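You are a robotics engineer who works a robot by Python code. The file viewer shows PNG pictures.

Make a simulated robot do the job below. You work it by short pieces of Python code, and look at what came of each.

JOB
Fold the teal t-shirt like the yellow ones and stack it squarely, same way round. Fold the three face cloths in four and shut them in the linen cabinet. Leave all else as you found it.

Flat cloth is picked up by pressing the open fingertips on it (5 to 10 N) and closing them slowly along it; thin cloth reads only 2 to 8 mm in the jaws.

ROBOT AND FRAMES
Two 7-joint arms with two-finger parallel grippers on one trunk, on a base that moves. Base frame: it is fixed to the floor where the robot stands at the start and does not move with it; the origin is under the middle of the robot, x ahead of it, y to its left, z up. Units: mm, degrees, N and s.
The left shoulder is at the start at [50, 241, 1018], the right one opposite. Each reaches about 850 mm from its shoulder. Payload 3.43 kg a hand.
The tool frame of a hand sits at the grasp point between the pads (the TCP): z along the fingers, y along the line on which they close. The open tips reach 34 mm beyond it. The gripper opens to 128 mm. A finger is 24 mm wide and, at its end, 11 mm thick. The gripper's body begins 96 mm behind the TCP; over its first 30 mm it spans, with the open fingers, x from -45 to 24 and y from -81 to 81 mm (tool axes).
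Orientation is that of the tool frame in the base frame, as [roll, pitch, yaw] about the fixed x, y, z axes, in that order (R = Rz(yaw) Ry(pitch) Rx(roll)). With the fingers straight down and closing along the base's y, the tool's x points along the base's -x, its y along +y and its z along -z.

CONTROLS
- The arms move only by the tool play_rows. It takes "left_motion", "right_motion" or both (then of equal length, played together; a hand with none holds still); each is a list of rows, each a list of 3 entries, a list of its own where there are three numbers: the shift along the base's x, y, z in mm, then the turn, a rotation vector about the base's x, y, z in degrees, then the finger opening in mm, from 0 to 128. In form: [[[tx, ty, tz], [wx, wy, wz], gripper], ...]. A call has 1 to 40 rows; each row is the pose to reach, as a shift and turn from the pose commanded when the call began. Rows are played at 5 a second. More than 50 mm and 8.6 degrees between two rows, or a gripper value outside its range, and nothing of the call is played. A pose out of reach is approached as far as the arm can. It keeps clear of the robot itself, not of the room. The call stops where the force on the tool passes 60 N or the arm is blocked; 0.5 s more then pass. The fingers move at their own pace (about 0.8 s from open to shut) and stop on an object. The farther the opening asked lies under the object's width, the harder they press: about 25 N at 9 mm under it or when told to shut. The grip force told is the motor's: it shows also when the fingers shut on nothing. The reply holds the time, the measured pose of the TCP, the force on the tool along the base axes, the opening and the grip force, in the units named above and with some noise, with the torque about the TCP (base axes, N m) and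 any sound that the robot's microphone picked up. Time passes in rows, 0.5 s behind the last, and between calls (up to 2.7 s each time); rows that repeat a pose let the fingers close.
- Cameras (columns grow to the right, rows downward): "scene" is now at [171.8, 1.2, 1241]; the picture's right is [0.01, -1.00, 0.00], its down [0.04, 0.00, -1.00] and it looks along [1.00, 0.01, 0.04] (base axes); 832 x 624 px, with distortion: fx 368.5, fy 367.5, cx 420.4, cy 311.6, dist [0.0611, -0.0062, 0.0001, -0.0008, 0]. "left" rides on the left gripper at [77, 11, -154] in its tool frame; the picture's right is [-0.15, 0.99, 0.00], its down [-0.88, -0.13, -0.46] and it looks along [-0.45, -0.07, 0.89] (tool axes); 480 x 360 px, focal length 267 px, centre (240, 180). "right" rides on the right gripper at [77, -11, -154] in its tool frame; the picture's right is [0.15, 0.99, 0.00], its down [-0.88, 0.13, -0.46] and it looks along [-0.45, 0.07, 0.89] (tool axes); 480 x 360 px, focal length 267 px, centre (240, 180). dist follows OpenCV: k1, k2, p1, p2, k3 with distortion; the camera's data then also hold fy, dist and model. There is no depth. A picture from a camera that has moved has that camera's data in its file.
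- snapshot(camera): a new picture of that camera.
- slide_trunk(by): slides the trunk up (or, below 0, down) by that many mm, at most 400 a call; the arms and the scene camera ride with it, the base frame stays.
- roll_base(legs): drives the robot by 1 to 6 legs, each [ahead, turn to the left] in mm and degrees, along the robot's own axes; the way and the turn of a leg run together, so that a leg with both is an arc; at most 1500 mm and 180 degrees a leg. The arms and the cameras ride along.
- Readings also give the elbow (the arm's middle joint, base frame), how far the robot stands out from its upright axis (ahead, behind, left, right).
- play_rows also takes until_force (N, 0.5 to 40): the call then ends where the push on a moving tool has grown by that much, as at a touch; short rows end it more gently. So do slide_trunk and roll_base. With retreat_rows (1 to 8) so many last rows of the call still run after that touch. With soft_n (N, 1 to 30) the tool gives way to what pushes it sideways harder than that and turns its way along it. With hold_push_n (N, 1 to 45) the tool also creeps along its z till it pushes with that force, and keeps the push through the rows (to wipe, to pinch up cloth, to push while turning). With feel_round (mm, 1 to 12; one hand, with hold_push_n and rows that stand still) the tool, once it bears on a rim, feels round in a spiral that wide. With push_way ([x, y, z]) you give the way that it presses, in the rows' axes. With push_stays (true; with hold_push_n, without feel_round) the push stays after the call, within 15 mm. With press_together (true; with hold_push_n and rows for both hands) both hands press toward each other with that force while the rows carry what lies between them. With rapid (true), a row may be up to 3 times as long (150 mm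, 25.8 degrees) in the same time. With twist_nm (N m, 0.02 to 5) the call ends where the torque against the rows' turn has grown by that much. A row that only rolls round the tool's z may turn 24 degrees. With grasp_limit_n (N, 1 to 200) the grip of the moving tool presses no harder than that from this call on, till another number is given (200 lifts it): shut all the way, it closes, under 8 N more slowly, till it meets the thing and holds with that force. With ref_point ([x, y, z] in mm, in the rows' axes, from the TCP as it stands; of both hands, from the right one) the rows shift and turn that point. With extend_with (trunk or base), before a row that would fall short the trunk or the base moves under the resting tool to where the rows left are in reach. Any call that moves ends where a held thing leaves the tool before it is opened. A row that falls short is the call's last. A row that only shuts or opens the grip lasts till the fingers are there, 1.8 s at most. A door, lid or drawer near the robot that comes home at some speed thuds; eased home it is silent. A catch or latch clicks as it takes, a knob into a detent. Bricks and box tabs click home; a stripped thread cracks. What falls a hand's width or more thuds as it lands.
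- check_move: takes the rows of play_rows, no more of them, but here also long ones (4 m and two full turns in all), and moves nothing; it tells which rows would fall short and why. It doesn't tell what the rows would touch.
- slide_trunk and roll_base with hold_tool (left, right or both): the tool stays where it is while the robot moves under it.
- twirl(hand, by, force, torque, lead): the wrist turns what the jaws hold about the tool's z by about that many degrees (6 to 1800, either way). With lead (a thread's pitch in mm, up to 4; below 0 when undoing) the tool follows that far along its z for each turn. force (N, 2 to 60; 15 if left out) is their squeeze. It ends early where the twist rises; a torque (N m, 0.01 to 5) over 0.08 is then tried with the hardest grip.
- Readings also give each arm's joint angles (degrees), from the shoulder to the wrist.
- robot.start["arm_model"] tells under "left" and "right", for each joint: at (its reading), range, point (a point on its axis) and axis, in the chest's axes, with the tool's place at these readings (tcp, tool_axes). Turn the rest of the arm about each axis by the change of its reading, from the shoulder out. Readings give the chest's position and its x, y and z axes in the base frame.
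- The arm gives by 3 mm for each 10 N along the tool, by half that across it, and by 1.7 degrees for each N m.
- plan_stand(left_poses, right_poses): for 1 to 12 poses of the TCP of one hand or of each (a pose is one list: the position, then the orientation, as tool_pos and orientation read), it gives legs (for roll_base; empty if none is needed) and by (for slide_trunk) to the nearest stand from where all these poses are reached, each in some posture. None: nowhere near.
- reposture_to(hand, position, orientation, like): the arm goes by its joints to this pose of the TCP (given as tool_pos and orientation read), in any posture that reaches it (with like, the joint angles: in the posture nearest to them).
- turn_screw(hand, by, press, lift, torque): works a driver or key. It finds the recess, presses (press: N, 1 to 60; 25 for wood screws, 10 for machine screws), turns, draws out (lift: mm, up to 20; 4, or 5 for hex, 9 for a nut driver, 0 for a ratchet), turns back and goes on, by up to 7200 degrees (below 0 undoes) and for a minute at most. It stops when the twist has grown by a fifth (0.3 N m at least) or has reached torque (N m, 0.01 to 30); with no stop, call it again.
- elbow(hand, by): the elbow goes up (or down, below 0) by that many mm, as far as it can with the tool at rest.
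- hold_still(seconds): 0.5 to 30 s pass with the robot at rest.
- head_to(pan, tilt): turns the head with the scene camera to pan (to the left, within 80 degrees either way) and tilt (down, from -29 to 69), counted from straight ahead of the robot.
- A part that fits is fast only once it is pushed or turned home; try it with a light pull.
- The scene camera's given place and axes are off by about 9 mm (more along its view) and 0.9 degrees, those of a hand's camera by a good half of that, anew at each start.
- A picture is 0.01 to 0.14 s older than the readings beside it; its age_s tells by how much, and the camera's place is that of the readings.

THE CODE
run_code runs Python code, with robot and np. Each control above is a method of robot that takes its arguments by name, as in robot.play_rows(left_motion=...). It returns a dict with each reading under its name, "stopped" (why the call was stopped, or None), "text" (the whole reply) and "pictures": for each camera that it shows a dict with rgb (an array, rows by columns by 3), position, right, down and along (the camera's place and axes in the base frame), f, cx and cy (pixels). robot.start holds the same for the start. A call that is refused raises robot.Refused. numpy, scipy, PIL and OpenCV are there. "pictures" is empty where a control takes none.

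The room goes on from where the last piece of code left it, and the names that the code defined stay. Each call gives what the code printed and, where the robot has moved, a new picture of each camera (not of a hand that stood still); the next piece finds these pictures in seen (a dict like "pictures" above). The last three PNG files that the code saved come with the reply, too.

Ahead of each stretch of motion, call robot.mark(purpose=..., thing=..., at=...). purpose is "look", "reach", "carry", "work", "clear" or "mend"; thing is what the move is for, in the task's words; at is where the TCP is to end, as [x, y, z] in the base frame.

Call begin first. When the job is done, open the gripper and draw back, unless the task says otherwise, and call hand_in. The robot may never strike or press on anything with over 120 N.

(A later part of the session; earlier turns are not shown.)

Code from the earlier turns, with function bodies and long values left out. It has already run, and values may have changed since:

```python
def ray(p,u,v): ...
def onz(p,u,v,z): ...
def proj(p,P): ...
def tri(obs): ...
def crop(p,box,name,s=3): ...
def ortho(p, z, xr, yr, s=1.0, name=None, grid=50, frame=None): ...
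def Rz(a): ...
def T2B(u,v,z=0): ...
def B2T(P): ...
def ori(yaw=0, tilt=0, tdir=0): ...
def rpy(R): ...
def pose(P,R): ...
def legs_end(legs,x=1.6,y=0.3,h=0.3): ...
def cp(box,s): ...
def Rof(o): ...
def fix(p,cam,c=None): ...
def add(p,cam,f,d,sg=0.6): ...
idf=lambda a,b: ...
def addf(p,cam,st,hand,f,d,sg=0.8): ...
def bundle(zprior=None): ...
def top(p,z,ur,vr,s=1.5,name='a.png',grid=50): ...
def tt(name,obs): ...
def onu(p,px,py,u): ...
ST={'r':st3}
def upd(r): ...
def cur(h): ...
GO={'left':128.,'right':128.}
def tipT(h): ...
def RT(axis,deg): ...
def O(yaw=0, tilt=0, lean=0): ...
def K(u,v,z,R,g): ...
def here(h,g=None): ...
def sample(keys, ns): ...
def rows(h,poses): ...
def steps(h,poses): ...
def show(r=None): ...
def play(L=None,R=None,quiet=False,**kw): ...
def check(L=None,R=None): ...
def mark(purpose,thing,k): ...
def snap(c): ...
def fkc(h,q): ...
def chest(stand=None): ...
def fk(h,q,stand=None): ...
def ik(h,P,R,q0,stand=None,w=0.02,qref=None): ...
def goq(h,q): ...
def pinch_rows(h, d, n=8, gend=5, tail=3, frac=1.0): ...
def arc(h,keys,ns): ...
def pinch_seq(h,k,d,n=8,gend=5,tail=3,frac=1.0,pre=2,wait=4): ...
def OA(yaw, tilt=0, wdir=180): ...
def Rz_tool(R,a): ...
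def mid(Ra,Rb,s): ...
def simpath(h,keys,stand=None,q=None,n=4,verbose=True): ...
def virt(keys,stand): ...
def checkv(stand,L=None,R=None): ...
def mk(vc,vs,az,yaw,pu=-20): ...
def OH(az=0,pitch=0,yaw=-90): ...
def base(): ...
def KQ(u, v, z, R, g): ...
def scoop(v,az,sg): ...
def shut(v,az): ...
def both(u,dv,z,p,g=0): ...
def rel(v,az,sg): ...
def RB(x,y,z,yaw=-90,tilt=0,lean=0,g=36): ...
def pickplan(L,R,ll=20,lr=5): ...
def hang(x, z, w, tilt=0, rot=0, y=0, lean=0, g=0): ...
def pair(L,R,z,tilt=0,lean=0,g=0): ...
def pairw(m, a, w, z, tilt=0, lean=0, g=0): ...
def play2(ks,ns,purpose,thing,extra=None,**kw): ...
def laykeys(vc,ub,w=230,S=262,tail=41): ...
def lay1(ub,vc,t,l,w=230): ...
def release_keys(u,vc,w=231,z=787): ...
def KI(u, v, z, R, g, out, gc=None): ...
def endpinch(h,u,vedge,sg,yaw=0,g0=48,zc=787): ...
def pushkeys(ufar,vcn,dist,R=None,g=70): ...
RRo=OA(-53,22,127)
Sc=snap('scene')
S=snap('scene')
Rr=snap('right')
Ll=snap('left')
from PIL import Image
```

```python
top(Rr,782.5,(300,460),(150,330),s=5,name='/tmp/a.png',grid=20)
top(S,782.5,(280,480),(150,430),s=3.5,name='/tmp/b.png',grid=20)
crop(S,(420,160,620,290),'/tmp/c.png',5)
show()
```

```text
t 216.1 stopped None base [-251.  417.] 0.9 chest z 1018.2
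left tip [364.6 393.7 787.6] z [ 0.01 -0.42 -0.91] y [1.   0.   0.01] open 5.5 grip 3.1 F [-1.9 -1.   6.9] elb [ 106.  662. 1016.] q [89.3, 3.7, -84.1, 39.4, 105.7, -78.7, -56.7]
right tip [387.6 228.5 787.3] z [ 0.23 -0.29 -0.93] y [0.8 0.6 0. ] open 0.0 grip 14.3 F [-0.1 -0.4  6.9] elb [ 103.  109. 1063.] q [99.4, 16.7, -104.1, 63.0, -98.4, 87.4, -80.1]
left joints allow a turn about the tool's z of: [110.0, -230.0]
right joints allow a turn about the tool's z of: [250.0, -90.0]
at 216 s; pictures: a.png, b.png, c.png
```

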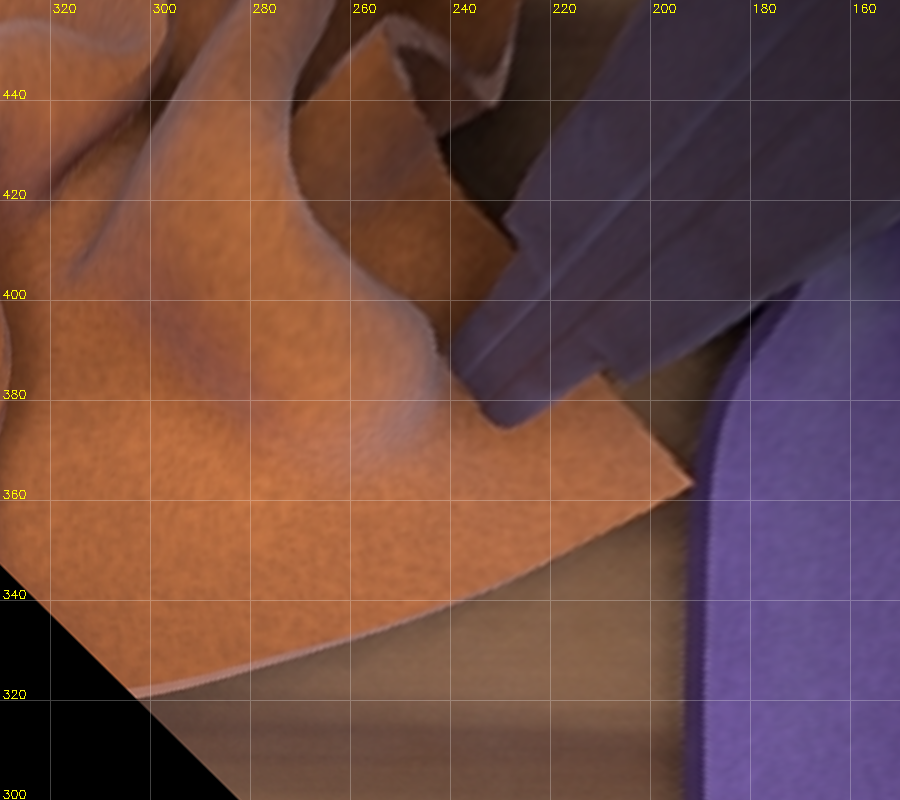

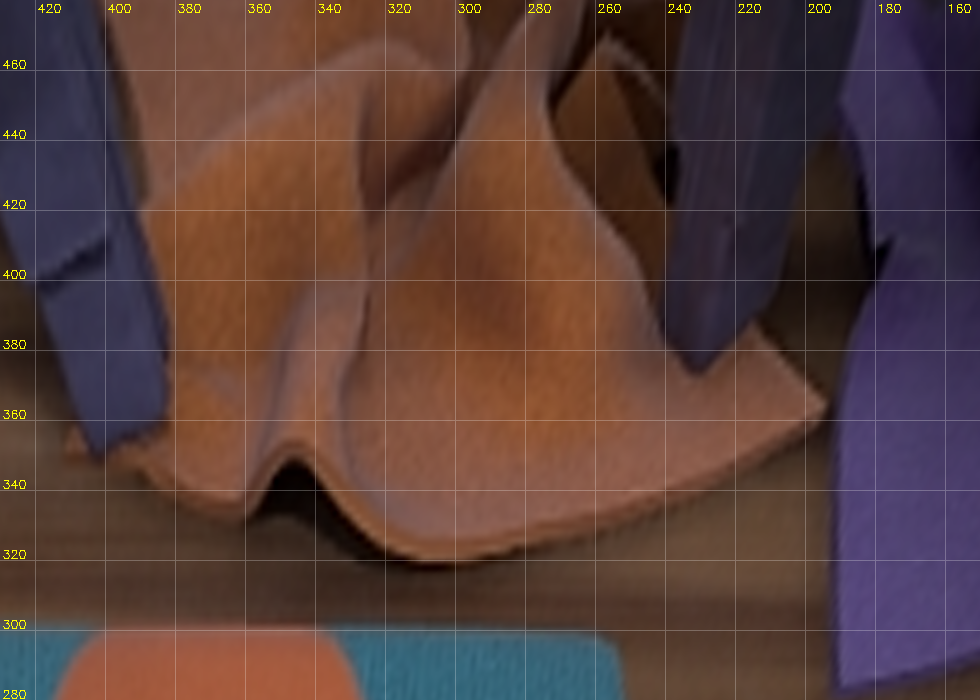

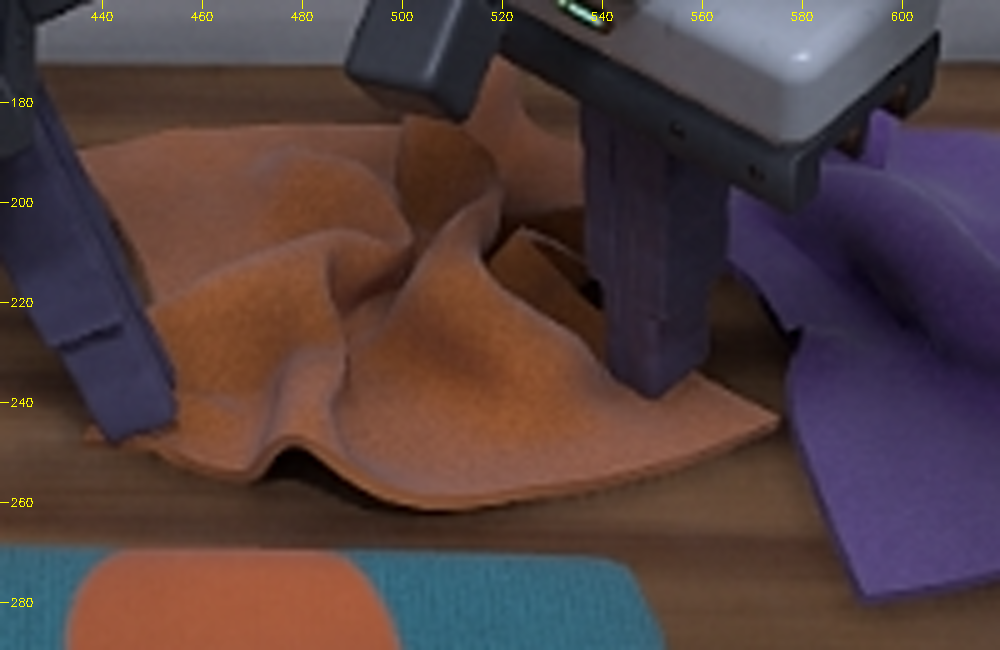

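```python
Cn=np.array([363.,192.]); ea=np.array([0.8,0.6]); ep=np.array([-0.6,0.8])
def rollR(R,deg,wdir): return RT([-np.sin(np.radians(wdir)),np.cos(np.radians(wdir)),0],deg)@R
outR=[-0.8,-0.6,0]
pin=Cn+ea*39+ep*13.5
k1=KI(*(Cn+ea*41+ep*14),792.5,rollR(RRo,1,217),2,outR,0)
k2=KI(*pin,792.5,rollR(RRo,3.3,217),42,outR)
seq=arc('right',[k1,k2],[1,3])+[k2]
k3=KI(*pin,787.5,rollR(RRo,3.3,217),42,outR)
k4=KI(*pin,787.5,rollR(RRo,5.5,217),7,outR)
c=check(R=seq+[k3,k4]); print(steps('right',seq))
if 'short' not in c['text']:
    mark('mend','orange face cloth',k2); play(R=seq)
    Rr2=snap('right'); S2=snap('scene')
    top(Rr2,782.5,(300,460),(150,330),s=5,name='/tmp/a.png',grid=20); crop(S2,(420,160,620,290),'/tmp/c.png',5)
```

```text
every row is in reach
(np.float64(10.787923651622242), np.float64(0.7666666666666689))
t 217.3 stopped None base [-251.  417.] 0.9 chest z 1018.2
left tip [364.8 393.7 787.5] z [ 0.01 -0.42 -0.91] y [1.   0.   0.01] open 5.5 grip 3.6 F [-2.2 -0.9  7.7] elb [ 106.  662. 1016.] q [89.3, 3.7, -84.1, 39.4, 105.7, -78.8, -56.8]
right tip [369.2 213.8 789. ] z [ 0.27 -0.27 -0.93] y [0.8  0.6  0.06] open 42.1 grip 0.0 F [1.5 1.5 0.8] elb [  91.   71. 1069.] q [100.9, 24.2, -104.1, 75.1, -100.0, 85.8, -74.2]
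right joints allow a turn about the tool's z of: [250.0, -90.0]
at 217 s; pictures: scene, right, a.png, c.png
```

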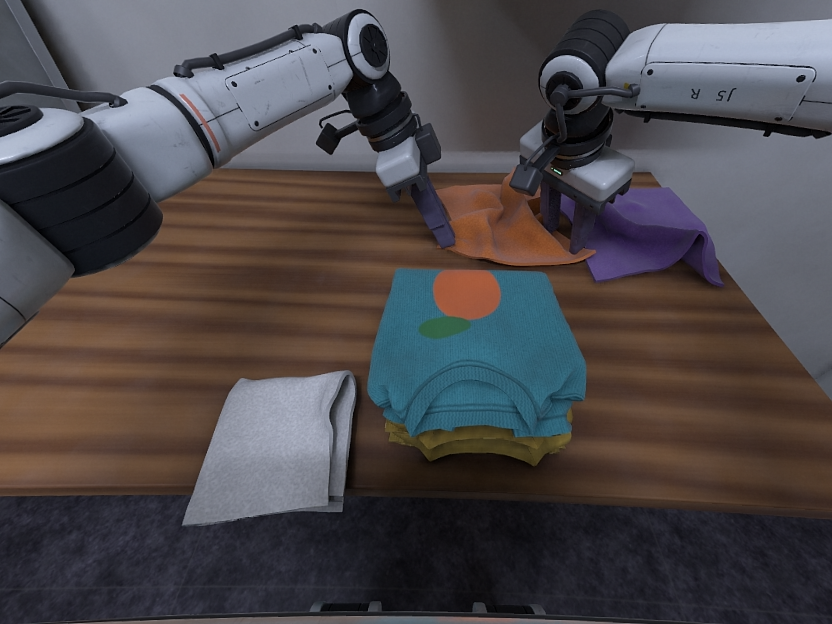

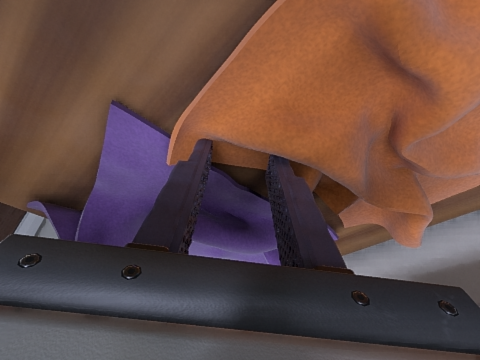

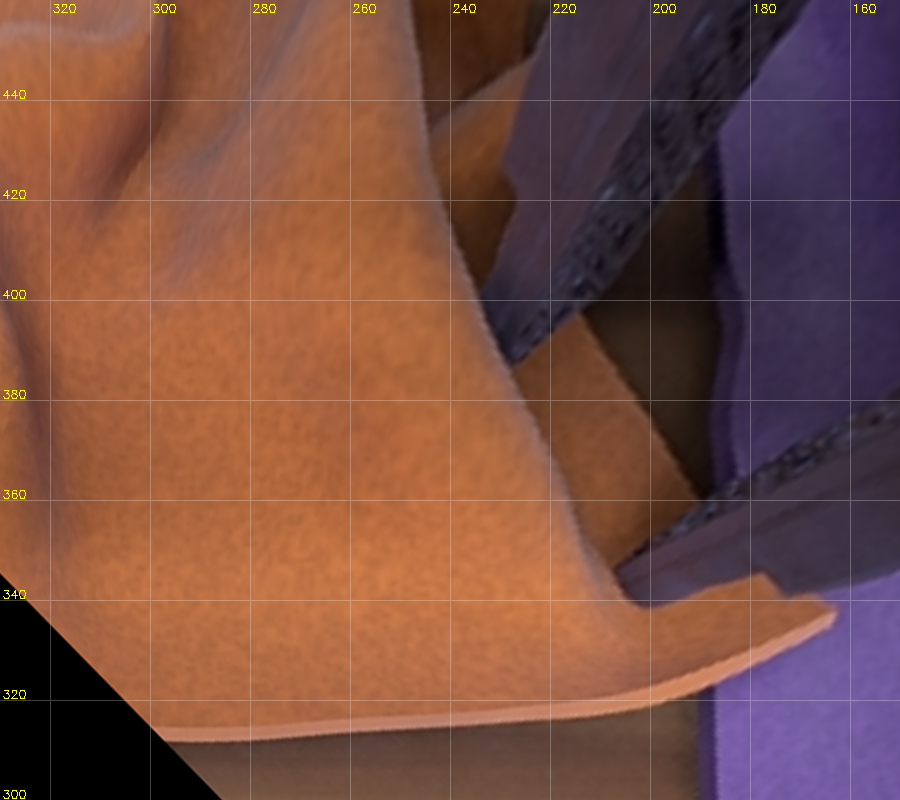

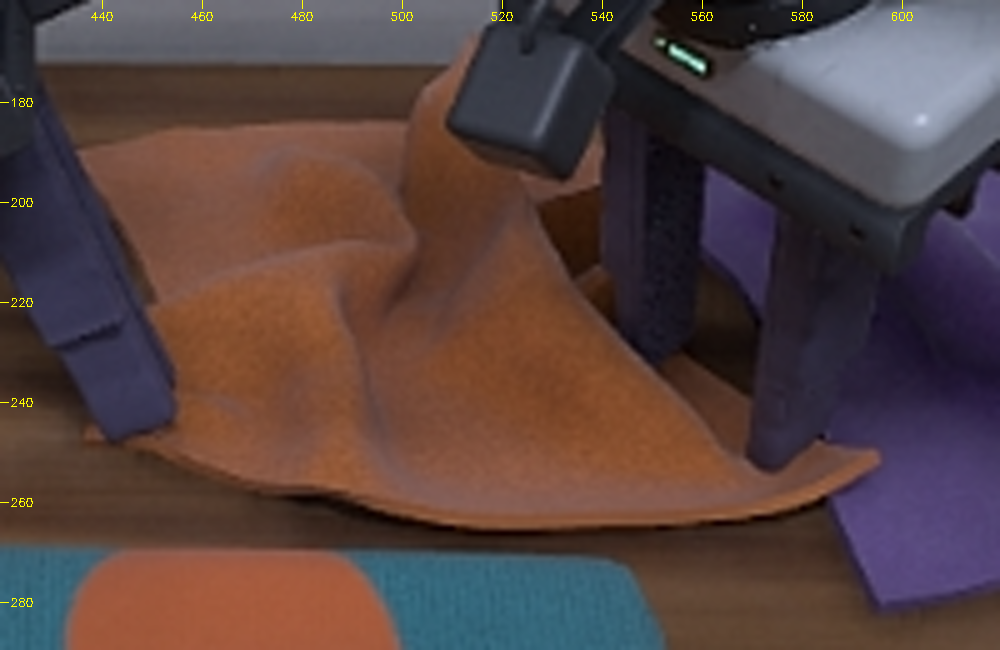

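```python
crop(Rr2,(140,60,340,210),'/tmp/a.png',5)
tt('corner',[(S2,595.3,250.5),(Rr2,169,165)])
L2=snap('left'); Image.fromarray(L2['rgb']).resize((960,720),Image.LANCZOS).save('/tmp/l.png')
crop(S2,(520,200,620,290),'/tmp/c.png',9)
print(ST['r']['right_joint angles']); print([ (j['range']) for j in robot.start['arm_model']['right']['joints']] if 'joints' in robot.start['arm_model']['right'] else robot.start['arm_model']['right'])
```

```text
corner [332.4 176.3 794.4] [0.8, 0.8]
[100.9, 24.2, -104.1, 75.1, -100.0, 85.8, -74.2]
{'at': [125.64, 20.49, -98.61, 85.86, -57.12, 96.88, -115.14], 'range': [[-66.0, 170.0], [-23.0, 147.0], [-147.0, 147.0], [2.0, 144.0], [-164.0, 164.0], [-115.0, 115.0], [-172.0, 172.0]], 'point': [[50.0, -176.7, 0.0], [50.0, -241.1, 0.0], [120.8, -273.7, 50.8], [293.4, -331.1, 170.8], [348.6, -253.2, 193.0], [434.8, -69.9, 217.3], [434.7, -69.9, 162.3]], 'axis': [[0.0, -1.0, 0.0], [0.5826, 0.0, -0.8127], [0.7613, -0.3501, 0.5458], [-0.5335, 0.1402, 0.8341], [0.4225, 0.8985, 0.1193], [-0.905, 0.4255, 0.0006], [-0.0008, -0.0002, -1.0]], 'slides': [False, False, False, False, False, False, False], 'tcp': [434.6, -70.0, -18.7], 'tool_axes': [[-1.0, 0.0007, 0.0008], [0.0007, 1.0, -0.0002], [-0.0008, -0.0002, -1.0]]}
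at 217 s; pictures: a.png, l.png, c.png
```

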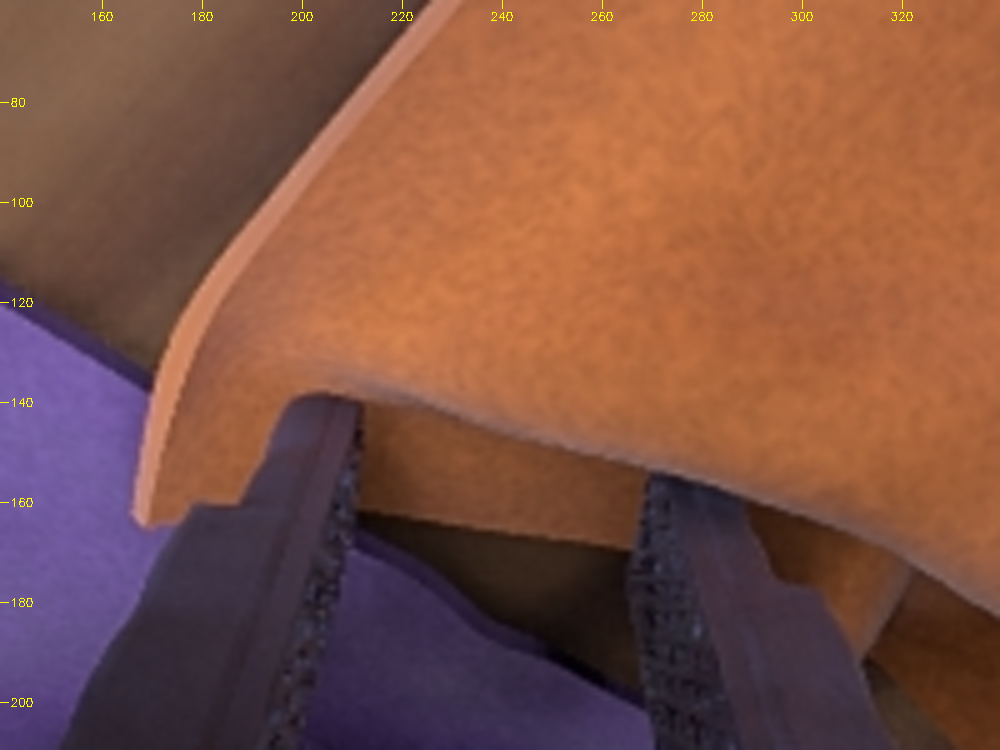

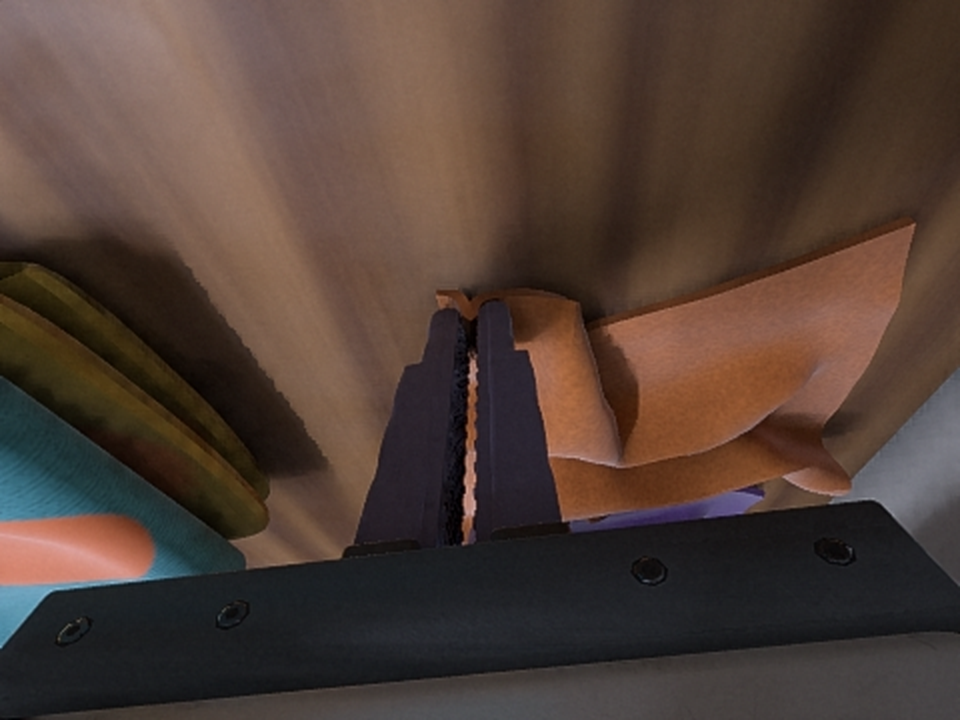

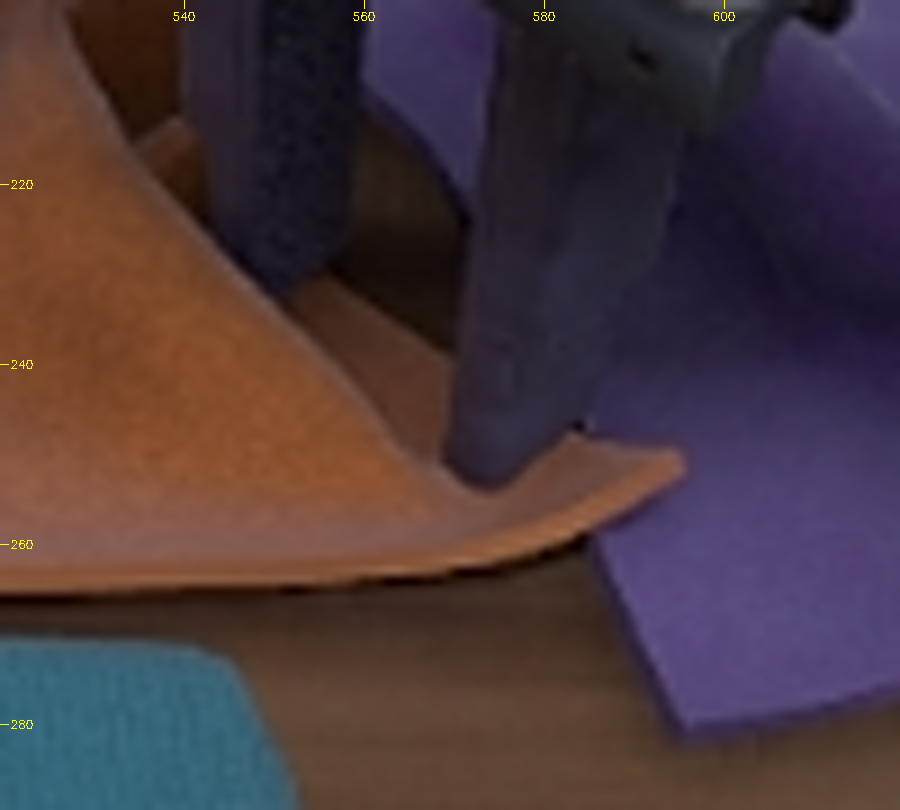

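```python
R1=rollR(RRo,3.3,217)
k1=K(368,214,812,R1,44); k2=K(345,195,828,R1,50)
seq=arc('right',[k1,k2],[2,2])
c=check(R=seq); print(steps('right',seq))
if 'short' not in c['text']:
    mark('mend','orange face cloth',k2); play(R=seq)
    Rr2=snap('right'); S2=snap('scene')
    crop(Rr2,(120,60,360,240),'/tmp/a.png',4); crop(S2,(500,180,620,290),'/tmp/c.png',8)
```

```text
every row is in reach
(np.float64(21.470455672930367), np.float64(0.06630847116284914))
t 218.6 stopped None base [-251.  417.] 0.9 chest z 1018.2
left tip [364.8 393.7 787.5] z [ 0.01 -0.42 -0.91] y [1. 0. 0.] open 5.5 grip 3.6 F [-2.2 -1.   7.7] elb [ 106.  662. 1017.] q [89.3, 3.7, -84.1, 39.4, 105.7, -78.8, -56.7]
right tip [345.2 195.2 826.7] z [ 0.27 -0.27 -0.93] y [0.8  0.6  0.06] open 50.2 grip 0.1 F [ 0.7  0.7 -0.5] elb [  75.   42. 1088.] q [105.3, 29.8, -102.6, 83.1, -98.3, 89.8, -73.3]
right joints allow a turn about the tool's z of: [250.0, -90.0]
at 219 s; pictures: scene, right, a.png, c.png
```

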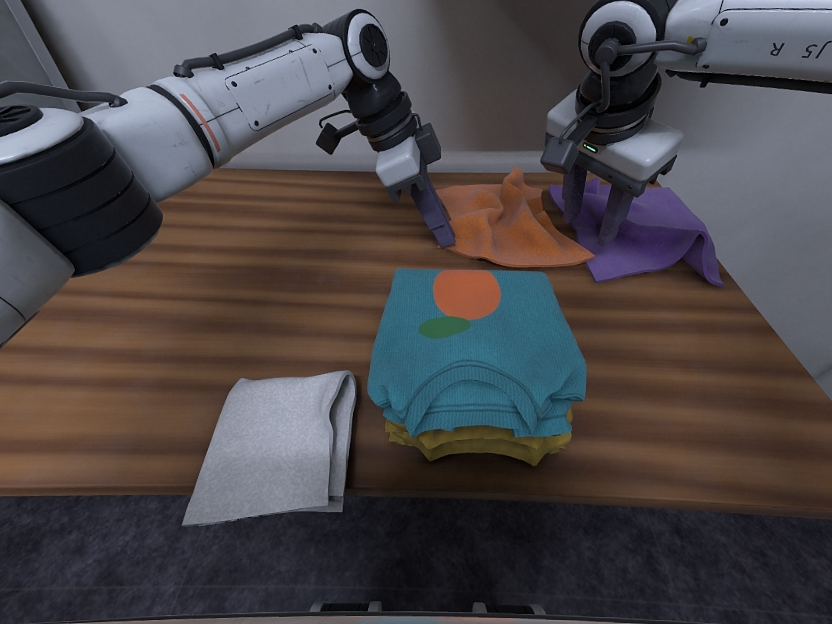

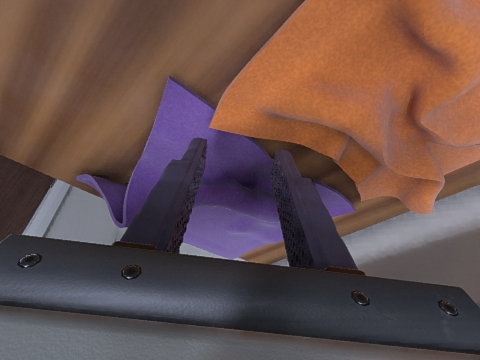

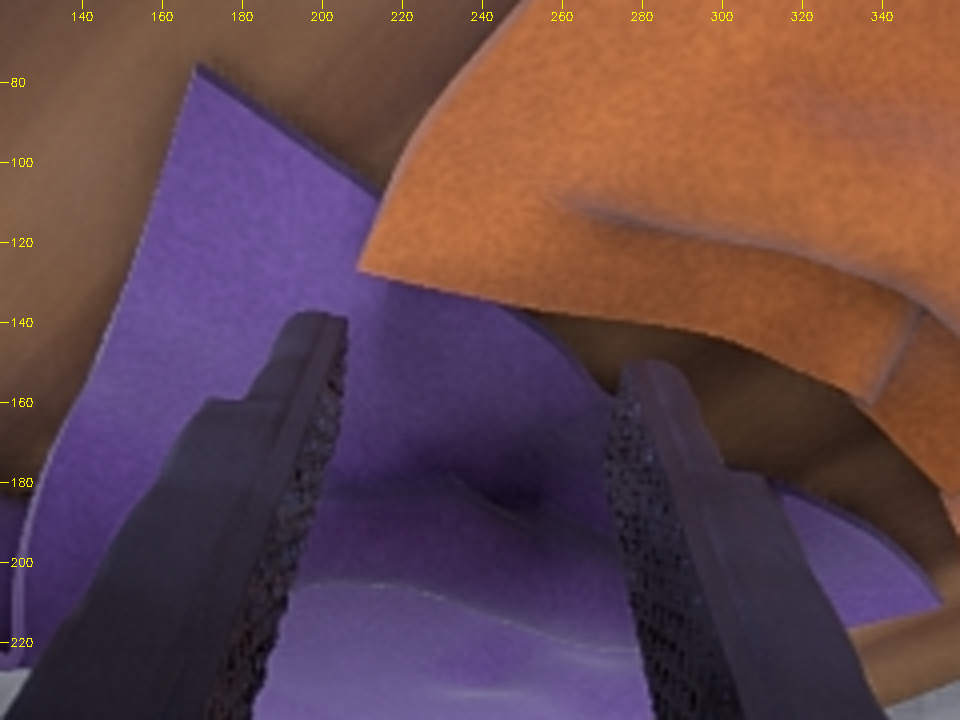

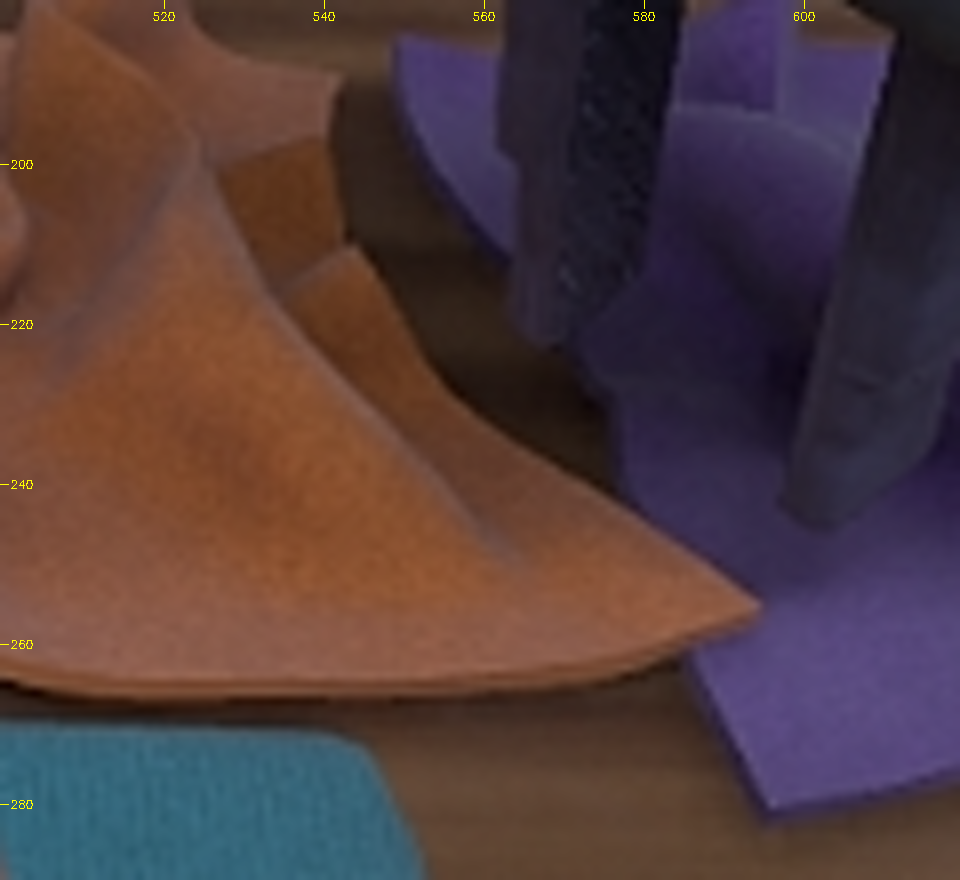

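```python
tt('corner',[(S2,594.8,255),(Rr2,209.2,127)])
tt('purple NL',[(S2,595.3,280.5),(Rr2,168.7,76.5)])
tt('ridge end',[(S2,564,250),(Rr2,262,111)])
tt('edge bump',[(S2,544,210.5),(Rr2,337,160.5)])
top(Rr2,785,(280,440),(140,320),s=5,name='/tmp/a.png',grid=20)
top(S2,785,(280,440),(140,320),s=5,name='/tmp/b.png',grid=20)
```

```text
corner [326.2 177.8 790.4] [0.4, 0.4]
purple NL [278.5 188.2 783.9] [0.3, 0.3]
ridge end [353.2 212.9 777.3] [0.2, 0.2]
edge bump [429.5 233.9 797.8] [0.0, 0.0]
at 219 s; pictures: a.png, b.png
```

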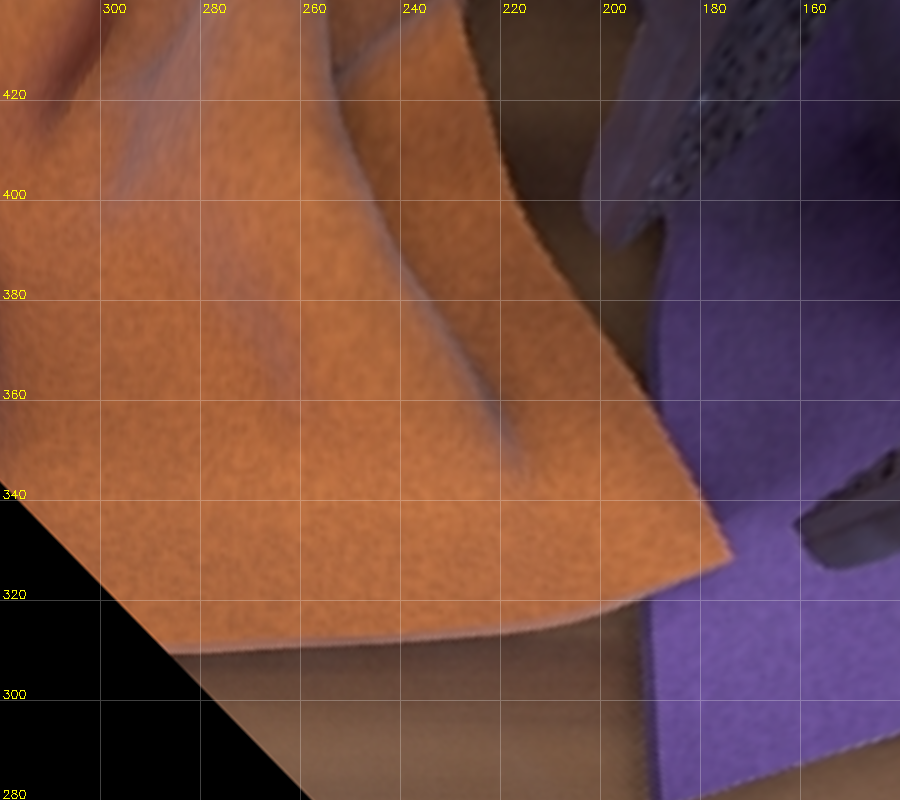

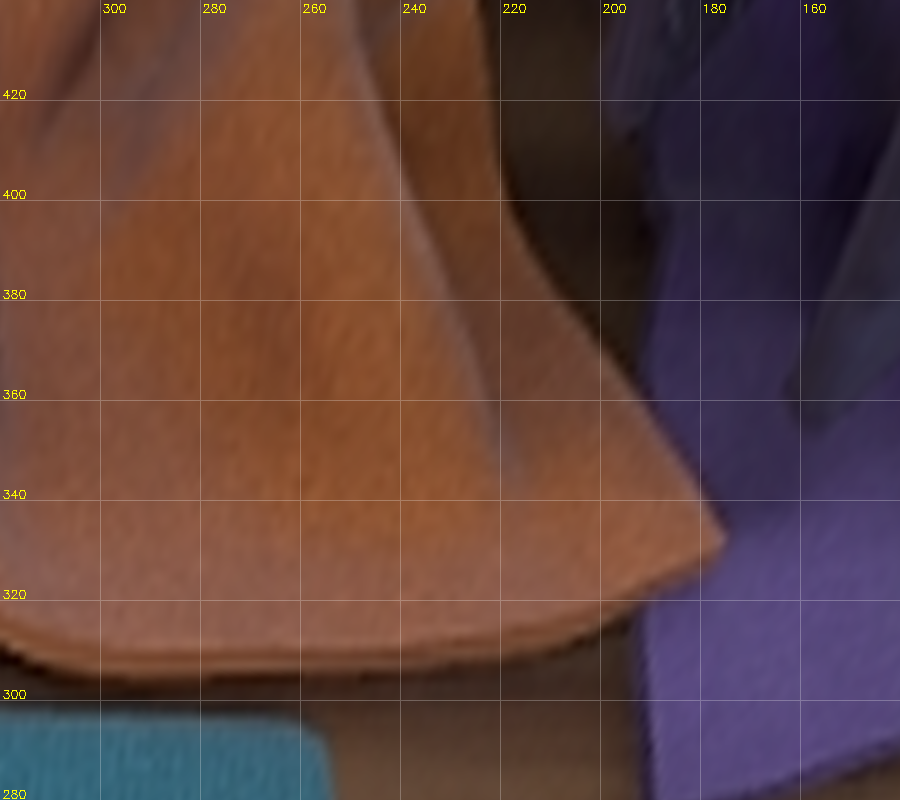

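```python
a_=14; ea=np.array([np.cos(np.radians(a_)),np.sin(np.radians(a_))]); outR=[-ea[0],-ea[1],0]
Rb=OA(-90+a_,5,90+a_)
pin=np.array([311.,205.])+42*ea
kk=lambda z,roll,g,gc=None: KI(*pin,z,rollR(Rb,roll,180+a_),g,outR,gc)
app=arc('right',[kk(808,3.3,44),kk(786,3.3,42)],[4,2])
seq=[kk(786,3.3,42)]*3; gp=42
for g,l in ((36,3.7),(30,4.2),(24,4.8),(18,5.5),(12,6),(6,6),(0,6),(0,6),(0,6)):
    seq.append(kk(786,l,max(0.4*gp+0.6*g,7),g)); gp=g
c=check(R=app+seq); print(steps('right',app+seq))
if 'short' not in c['text']:
    mark('mend','orange face cloth',seq[-1]); play(R=app)
    Rr3=snap('right')
    play(R=seq,hold_push_n=7,push_way=[0,0,-1])
    Rr4=snap('right'); S2=snap('scene')
    crop(Rr3,(120,60,360,240),'/tmp/a.png',4); crop(Rr4,(120,60,360,240),'/tmp/b.png',4); crop(S2,(500,180,620,290),'/tmp/c.png',8)
```

```text
every row is in reach
(np.float64(12.449916989886008), np.float64(6.910102963777405))
t 221.0 stopped None base [-251.  417.] 0.9 chest z 1018.2
left tip [364.8 393.6 787.5] z [ 0.01 -0.42 -0.91] y [1.   0.   0.01] open 5.5 grip 3.7 F [-2.2 -0.8  7.6] elb [ 106.  662. 1017.] q [89.3, 3.7, -84.1, 39.4, 105.7, -78.8, -56.7]
right tip [331.5 209.8 784.5] z [ 0.07 -0.07 -1.  ] y [0.97 0.24 0.05] open 41.2 grip 0.1 F [-0.8  0.1  1.8] elb [  80.   39. 1056.] q [98.4, 30.5, -97.8, 73.0, -87.6, 88.5, -60.9]
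right joints allow a turn about the tool's z of: [230.0, -110.0]
t 228.3 stopped None base [-251.  417.] 0.9 chest z 1018.2
left tip [364.8 393.7 787.6] z [ 0.01 -0.42 -0.91] y [1.   0.   0.01] open 5.5 grip 3.3 F [-1.5 -1.3  7.5] elb [ 106.  662. 1016.] q [89.3, 3.7, -84.1, 39.5, 105.7, -78.7, -56.7]
right tip [348.9 214.7 783.1] z [ 0.13 -0.06 -0.99] y [0.96 0.25 0.11] open 7.8 grip 4.4 F [-1.8 -1.6  6.5] elb [  81.   42. 1054.] q [97.9, 29.9, -97.7, 72.4, -90.0, 85.5, -60.9]
right joints allow a turn about the tool's z of: [230.0, -110.0]
at 228 s; pictures: scene, right, a.png, b.png, c.png
```

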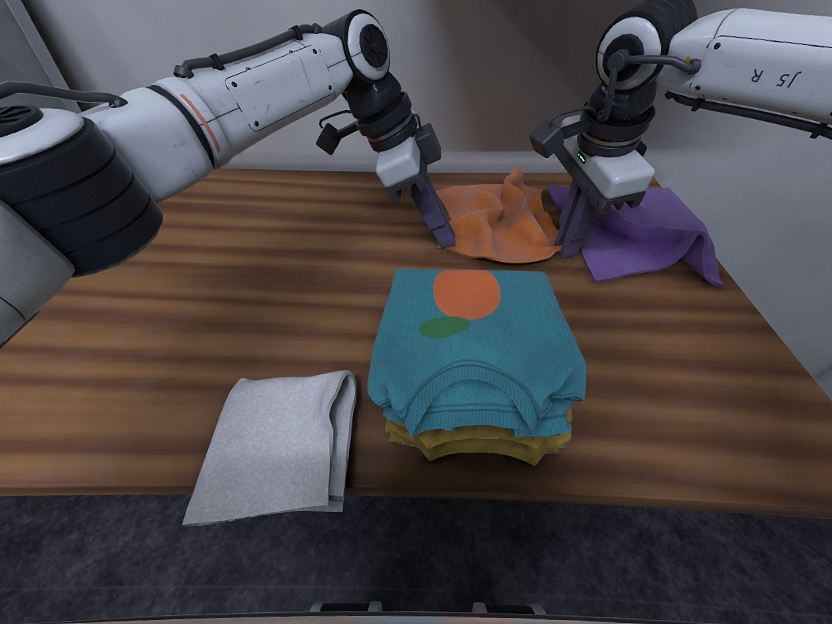

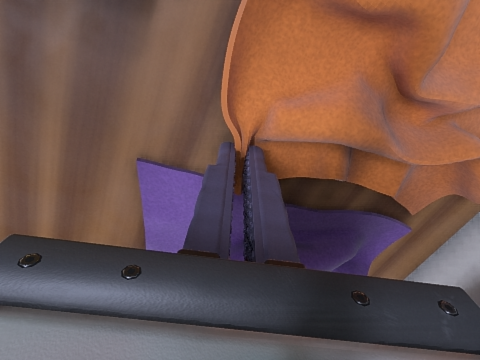

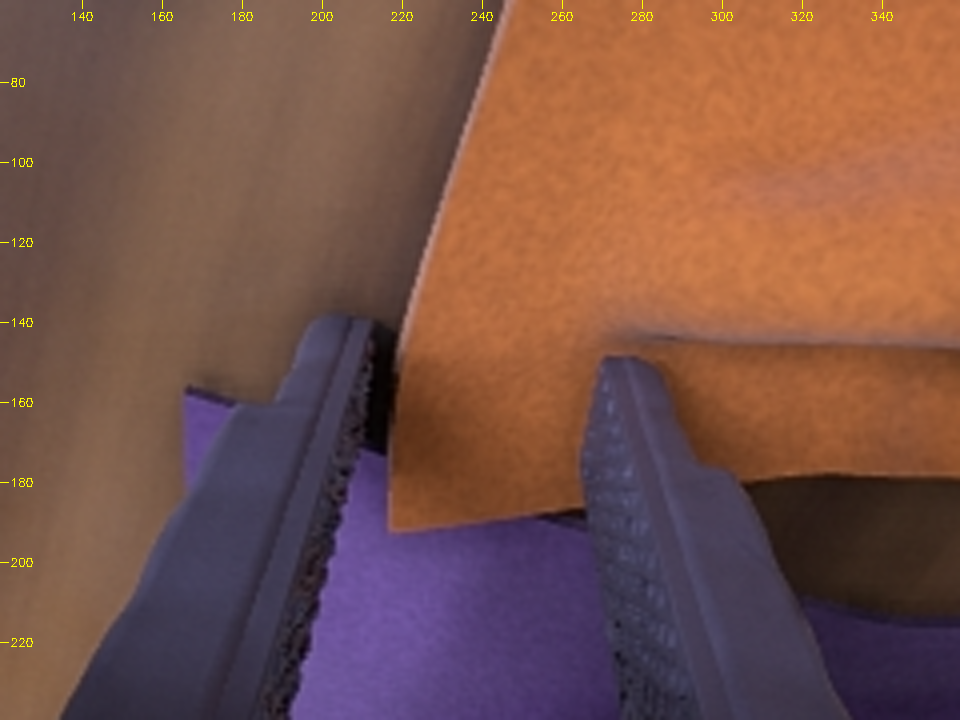

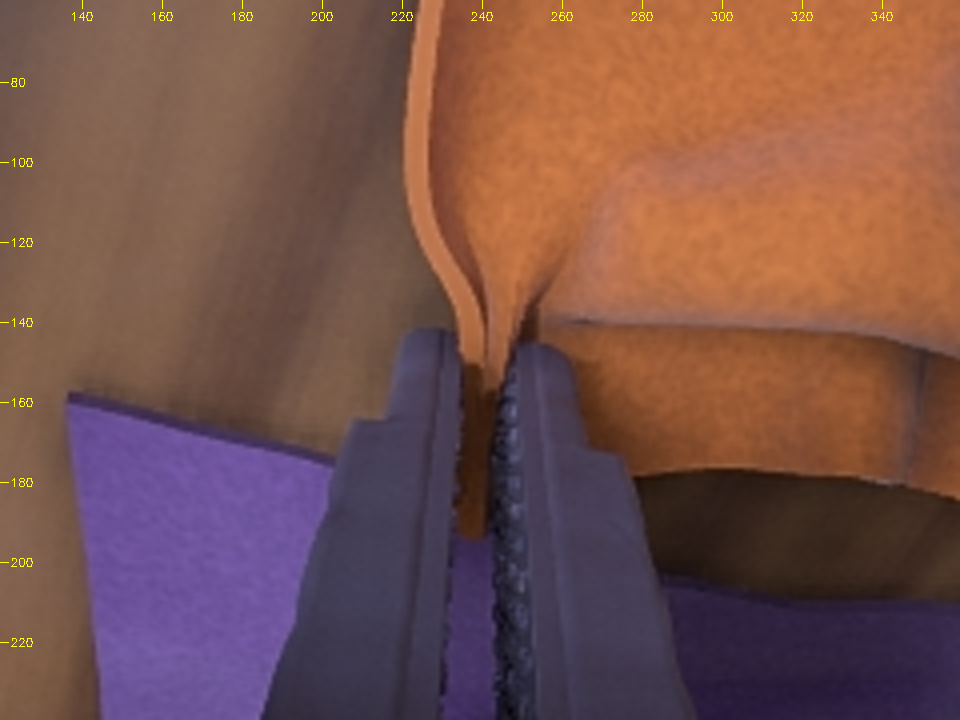

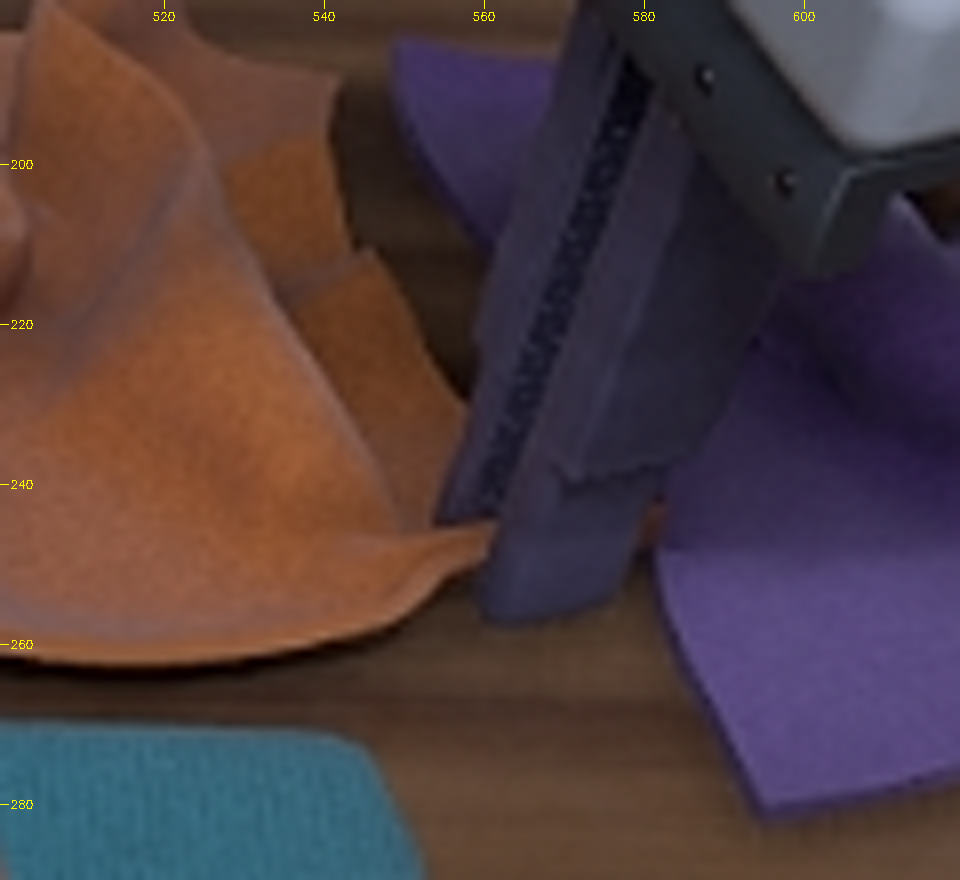

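```python
print([l for l in ST['r']['text'].split('\n') if l.startswith('stands')])
ks=[pairw((330,302),0,200,870,20,6),pairw((290,300),0,221,1028,42,5)]
r=play2(ks,[5,5],'carry','orange face cloth')
S=snap('scene')
```

```text
['stands out: [680.0, 280.0, 310.0, 440.0]']
t 230.8 stopped None base [-251.  417.] 0.9 chest z 1017.8
left tip [ 290.6  410.1 1024.4] z [ 0.66 -0.07 -0.74] y [0.75 0.06 0.66] open 5.2 grip 2.6 F [ 0.3 -3.   0.3] elb [  50.  720. 1185.] q [123.2, 14.6, -89.4, 95.0, 82.4, -84.8, -6.6]
right tip [ 290.2  191.2 1023.2] z [ 0.66  0.07 -0.74] y [ 0.75 -0.06  0.66] open 7.5 grip 3.1 F [ 0.9  4.8 -1.2] elb [ -29.  -69. 1111.] q [119.0, 56.3, -84.1, 112.9, -96.3, 85.4, -29.7]
left joints allow a turn about the tool's z of: [160.0, -180.0]
right joints allow a turn about the tool's z of: [200.0, -140.0]
at 231 s; pictures: scene, right, left
```

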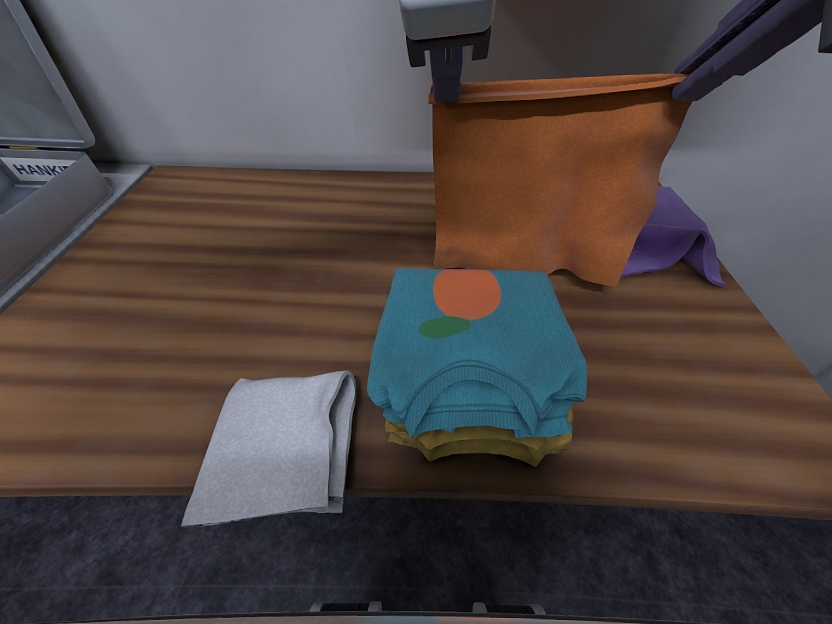

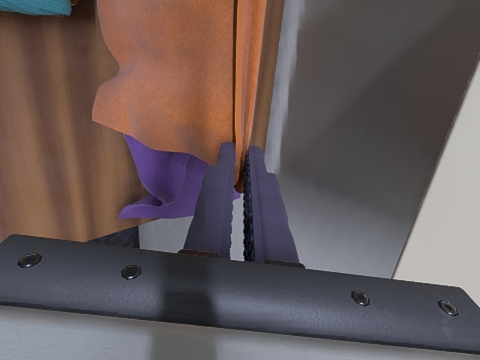

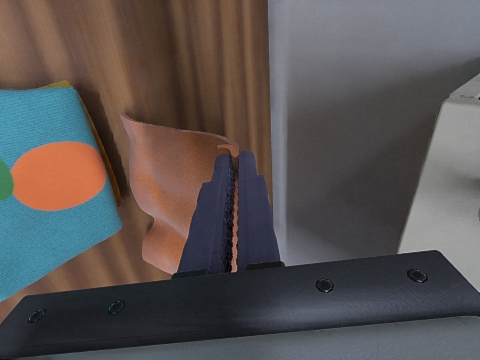

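```python
Ll=snap('left'); Rr=snap('right')
tt('BL',[(S,435,266),(Ll,120,114)]); tt('BR',[(S,617,285.5),(Rr,92,121)])
def pw(m,a,w,z,tilt=0,ll=0,lr=0,g=0):
    return pairw(m,a,w,z,tilt,ll,g)[0],pairw(m,a,w,z,tilt,lr,g)[1]
ub,vc,w=35,795,218
for hd in (0.9,15,25,35):
    for t,l in ((0,4),(0,12)):
        ks=[pairw((270,560),10,w,1045,38,5)]+lay1(ub,vc,t,l,w)+[pairw((ub+120,vc),0,w,868,3,3),pairw((ub+65,vc),0,w,840,0,2),pairw((ub+25,vc),0,w,796)]
        print(hd,t,l,checkv((-251,417,hd),[k[0] for k in ks],[k[1] for k in ks])[:600])
```

```text
BL [286.6 414.3 800.5] [0.1, 0.1]
BR [245.4 179.7 806.6] [0.6, 0.6]
Traceback (most recent call last):
  File "code100", line 9, in <module>
    print(hd,t,l,checkv((-251,417,hd),[k[0] for k in ks],[k[1] for k in ks])[:600])
                 ~~~~~~^^^^^^^^^^^^^^^^^^^^^^^^^^^^^^^^^^^^^^^^^^^^^^^^^^^^^
  File "code47", line 7, in checkv
    if L: a['left_motion']=rows('left',virt(L,stand))
                                       ~~~~^^^^^^^^^
  File "code47", line 3, in virt
    c,C=chest(stand); c0,C0=chest(); M=C0@C.T
        ~~~~~^^^^^^^
  File "code14", line 15, in chest
    u,v,hd,z=stand; return T2B(u,v,z),Rz(TA+hd)
    ^^^^^^^^
ValueError: not enough values to unpack (expected 4, got 3)
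at 234 s; pictures: none, as the robot has not moved
```

```python
for hd in (0.9,15,25,35):
    for t,l in ((0,4),(0,12)):
        ks=[pairw((270,560),10,w,1045,38,5)]+lay1(ub,vc,t,l,w)+[pairw((ub+120,vc),0,w,868,3,3),pairw((ub+65,vc),0,w,840,0,2),pairw((ub+25,vc),0,w,796)]
        print(hd,t,l,checkv((-251,417,hd,1018),[k[0] for k in ks],[k[1] for k in ks])[:700]); print()
```

```text
0.9 0 4 left hand would fall short: row 2, 3, 4, 5 (row 2: joint 1, 6 at its end (1 is at the shoulder); short by 9.0 mm and 1.0 degrees; another posture of the arm reaches the last pose; with extend_with the robot looks for a place from which the rows are in reach)
right hand would fall short: row 2, 3, 4, 5, 6, 7, 8, 9 (row 2: the arm would meet the robot's body; short by 111.0 mm and 10.0 degrees; no clear posture reaches the last pose from here; it does with the tool turned by [29.0, -7.0, 0.0] degrees about the base axes; with extend_with the robot looks for a place from which the rows are in reach)

0.9 0 12 left hand would fall short: row 2, 3, 4, 5 (row 2: joint 1, 6 at its end (1 is at the shoulder); short by 9.0 mm and 1.0 degrees; another posture of the arm reaches the last pose; with extend_with the robot looks for a place from which the rows are in reach)
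right hand would fall short: row 2, 3, 4, 5, 6, 7, 8, 9 (row 2: the arm would meet the robot's body; short by 111.0 mm and 10.0 degrees; no clear posture reaches the last pose from here; it does with the tool turned by [29.0, -7.0, 0.0] degrees about the base axes; with extend_with the robot looks for a place from which the rows are in reach)

15 0 4 right hand would fall short: row 2, 3, 4, 5, 6, 7, 9 (row 2: the arm would meet the robot's body; short by 33.0 mm and 3.0 degrees; no clear posture reaches the last pose from here; it does with the tool turned by [14.0, 5.0, 0.0] degrees about the base axes; with extend_with the robot looks for a place from which the rows are in reach)

15 0 12 right hand would fall short: row 2, 3, 5, 6, 7, 9 (row 2: the arm would meet the robot's body; short by 33.0 mm and 3.0 degrees; no clear posture reaches the last pose from here; it does with the tool turned by [14.0, 5.0, 0.0] degrees about the base axes; with extend_with the robot looks for a place from which the rows are in reach)

25 0 4 every row is in reach

25 0 12 every row is in reach

35 0 4 every row is in reach

35 0 12 every row is in reach
at 234 s; pictures: scene
```

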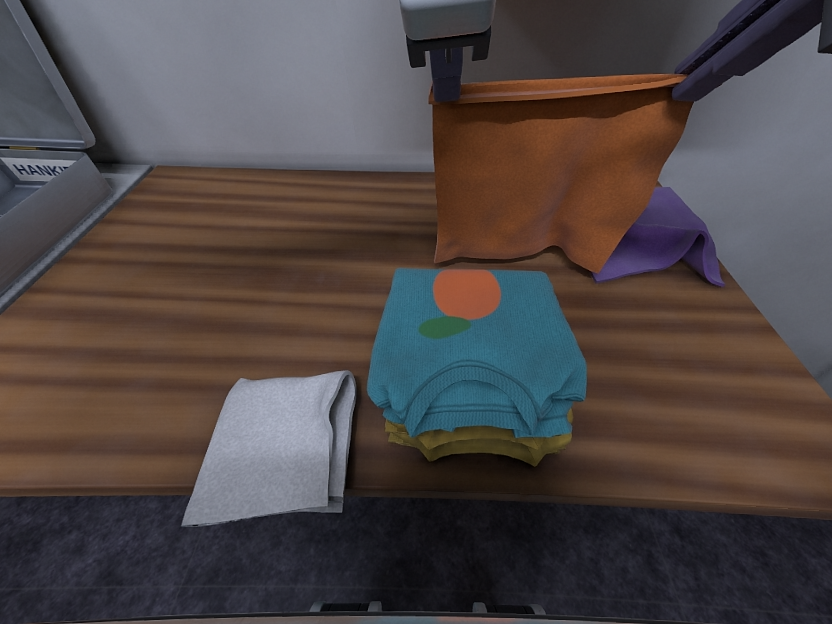

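```python
ks=[pairw((275,335),0,219,1085,40,5),pairw((235,440),0,218,1103,33,5)]
r=play2(ks,[2,4],'carry','orange face cloth')
if r and not r['stopped']:
    robot.mark(purpose='carry',thing='orange face cloth',at=[float(x) for x in T2B(110,780,1130).round(0)])
    r=upd(robot.roll_base(legs=[[0,31]])); show()
    S=snap('scene')
```

```text
t 235.4 stopped None base [-251.  417.] 0.9 chest z 1018.0
left tip [ 234.8  548.8 1102. ] z [ 0.55 -0.07 -0.83] y [0.84 0.04 0.55] open 5.4 grip 3.3 F [ 0.9 -2.   0.4] elb [  -2.  820. 1189.] q [129.3, 34.7, -80.0, 97.2, 98.8, -98.5, -24.3]
right tip [ 234.9  329.6 1103.1] z [ 0.55  0.07 -0.83] y [ 0.84 -0.05  0.55] open 7.5 grip 3.0 F [ 0.7  2.2 -0.3] elb [  20.   48. 1200.] q [129.5, 28.6, -79.6, 95.0, -82.0, 99.3, -18.6]
left joints allow a turn about the tool's z of: [140.0, -200.0]
right joints allow a turn about the tool's z of: [190.0, -150.0]
t 237.5 stopped None base [-253.  416.] 31.3 chest z 1018.0
left tip [  98.2  780.1 1101.7] z [ 0.5   0.22 -0.83] y [0.69 0.47 0.55] open 5.4 grip 3.1 F [ 1.9 -0.4  1.2] elb [-244.  889. 1190.] q [129.3, 34.4, -80.1, 96.9, 98.6, -98.7, -24.0]
right tip [ 210.2  591.  1102.7] z [ 0.43  0.34 -0.83] y [0.74 0.39 0.54] open 7.3 grip 2.4 F [-1.1  1.4 -0.2] elb [ 171.  238. 1199.] q [129.4, 28.6, -79.6, 94.9, -81.9, 99.4, -18.7]
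at 237 s; pictures: scene, right, left
```

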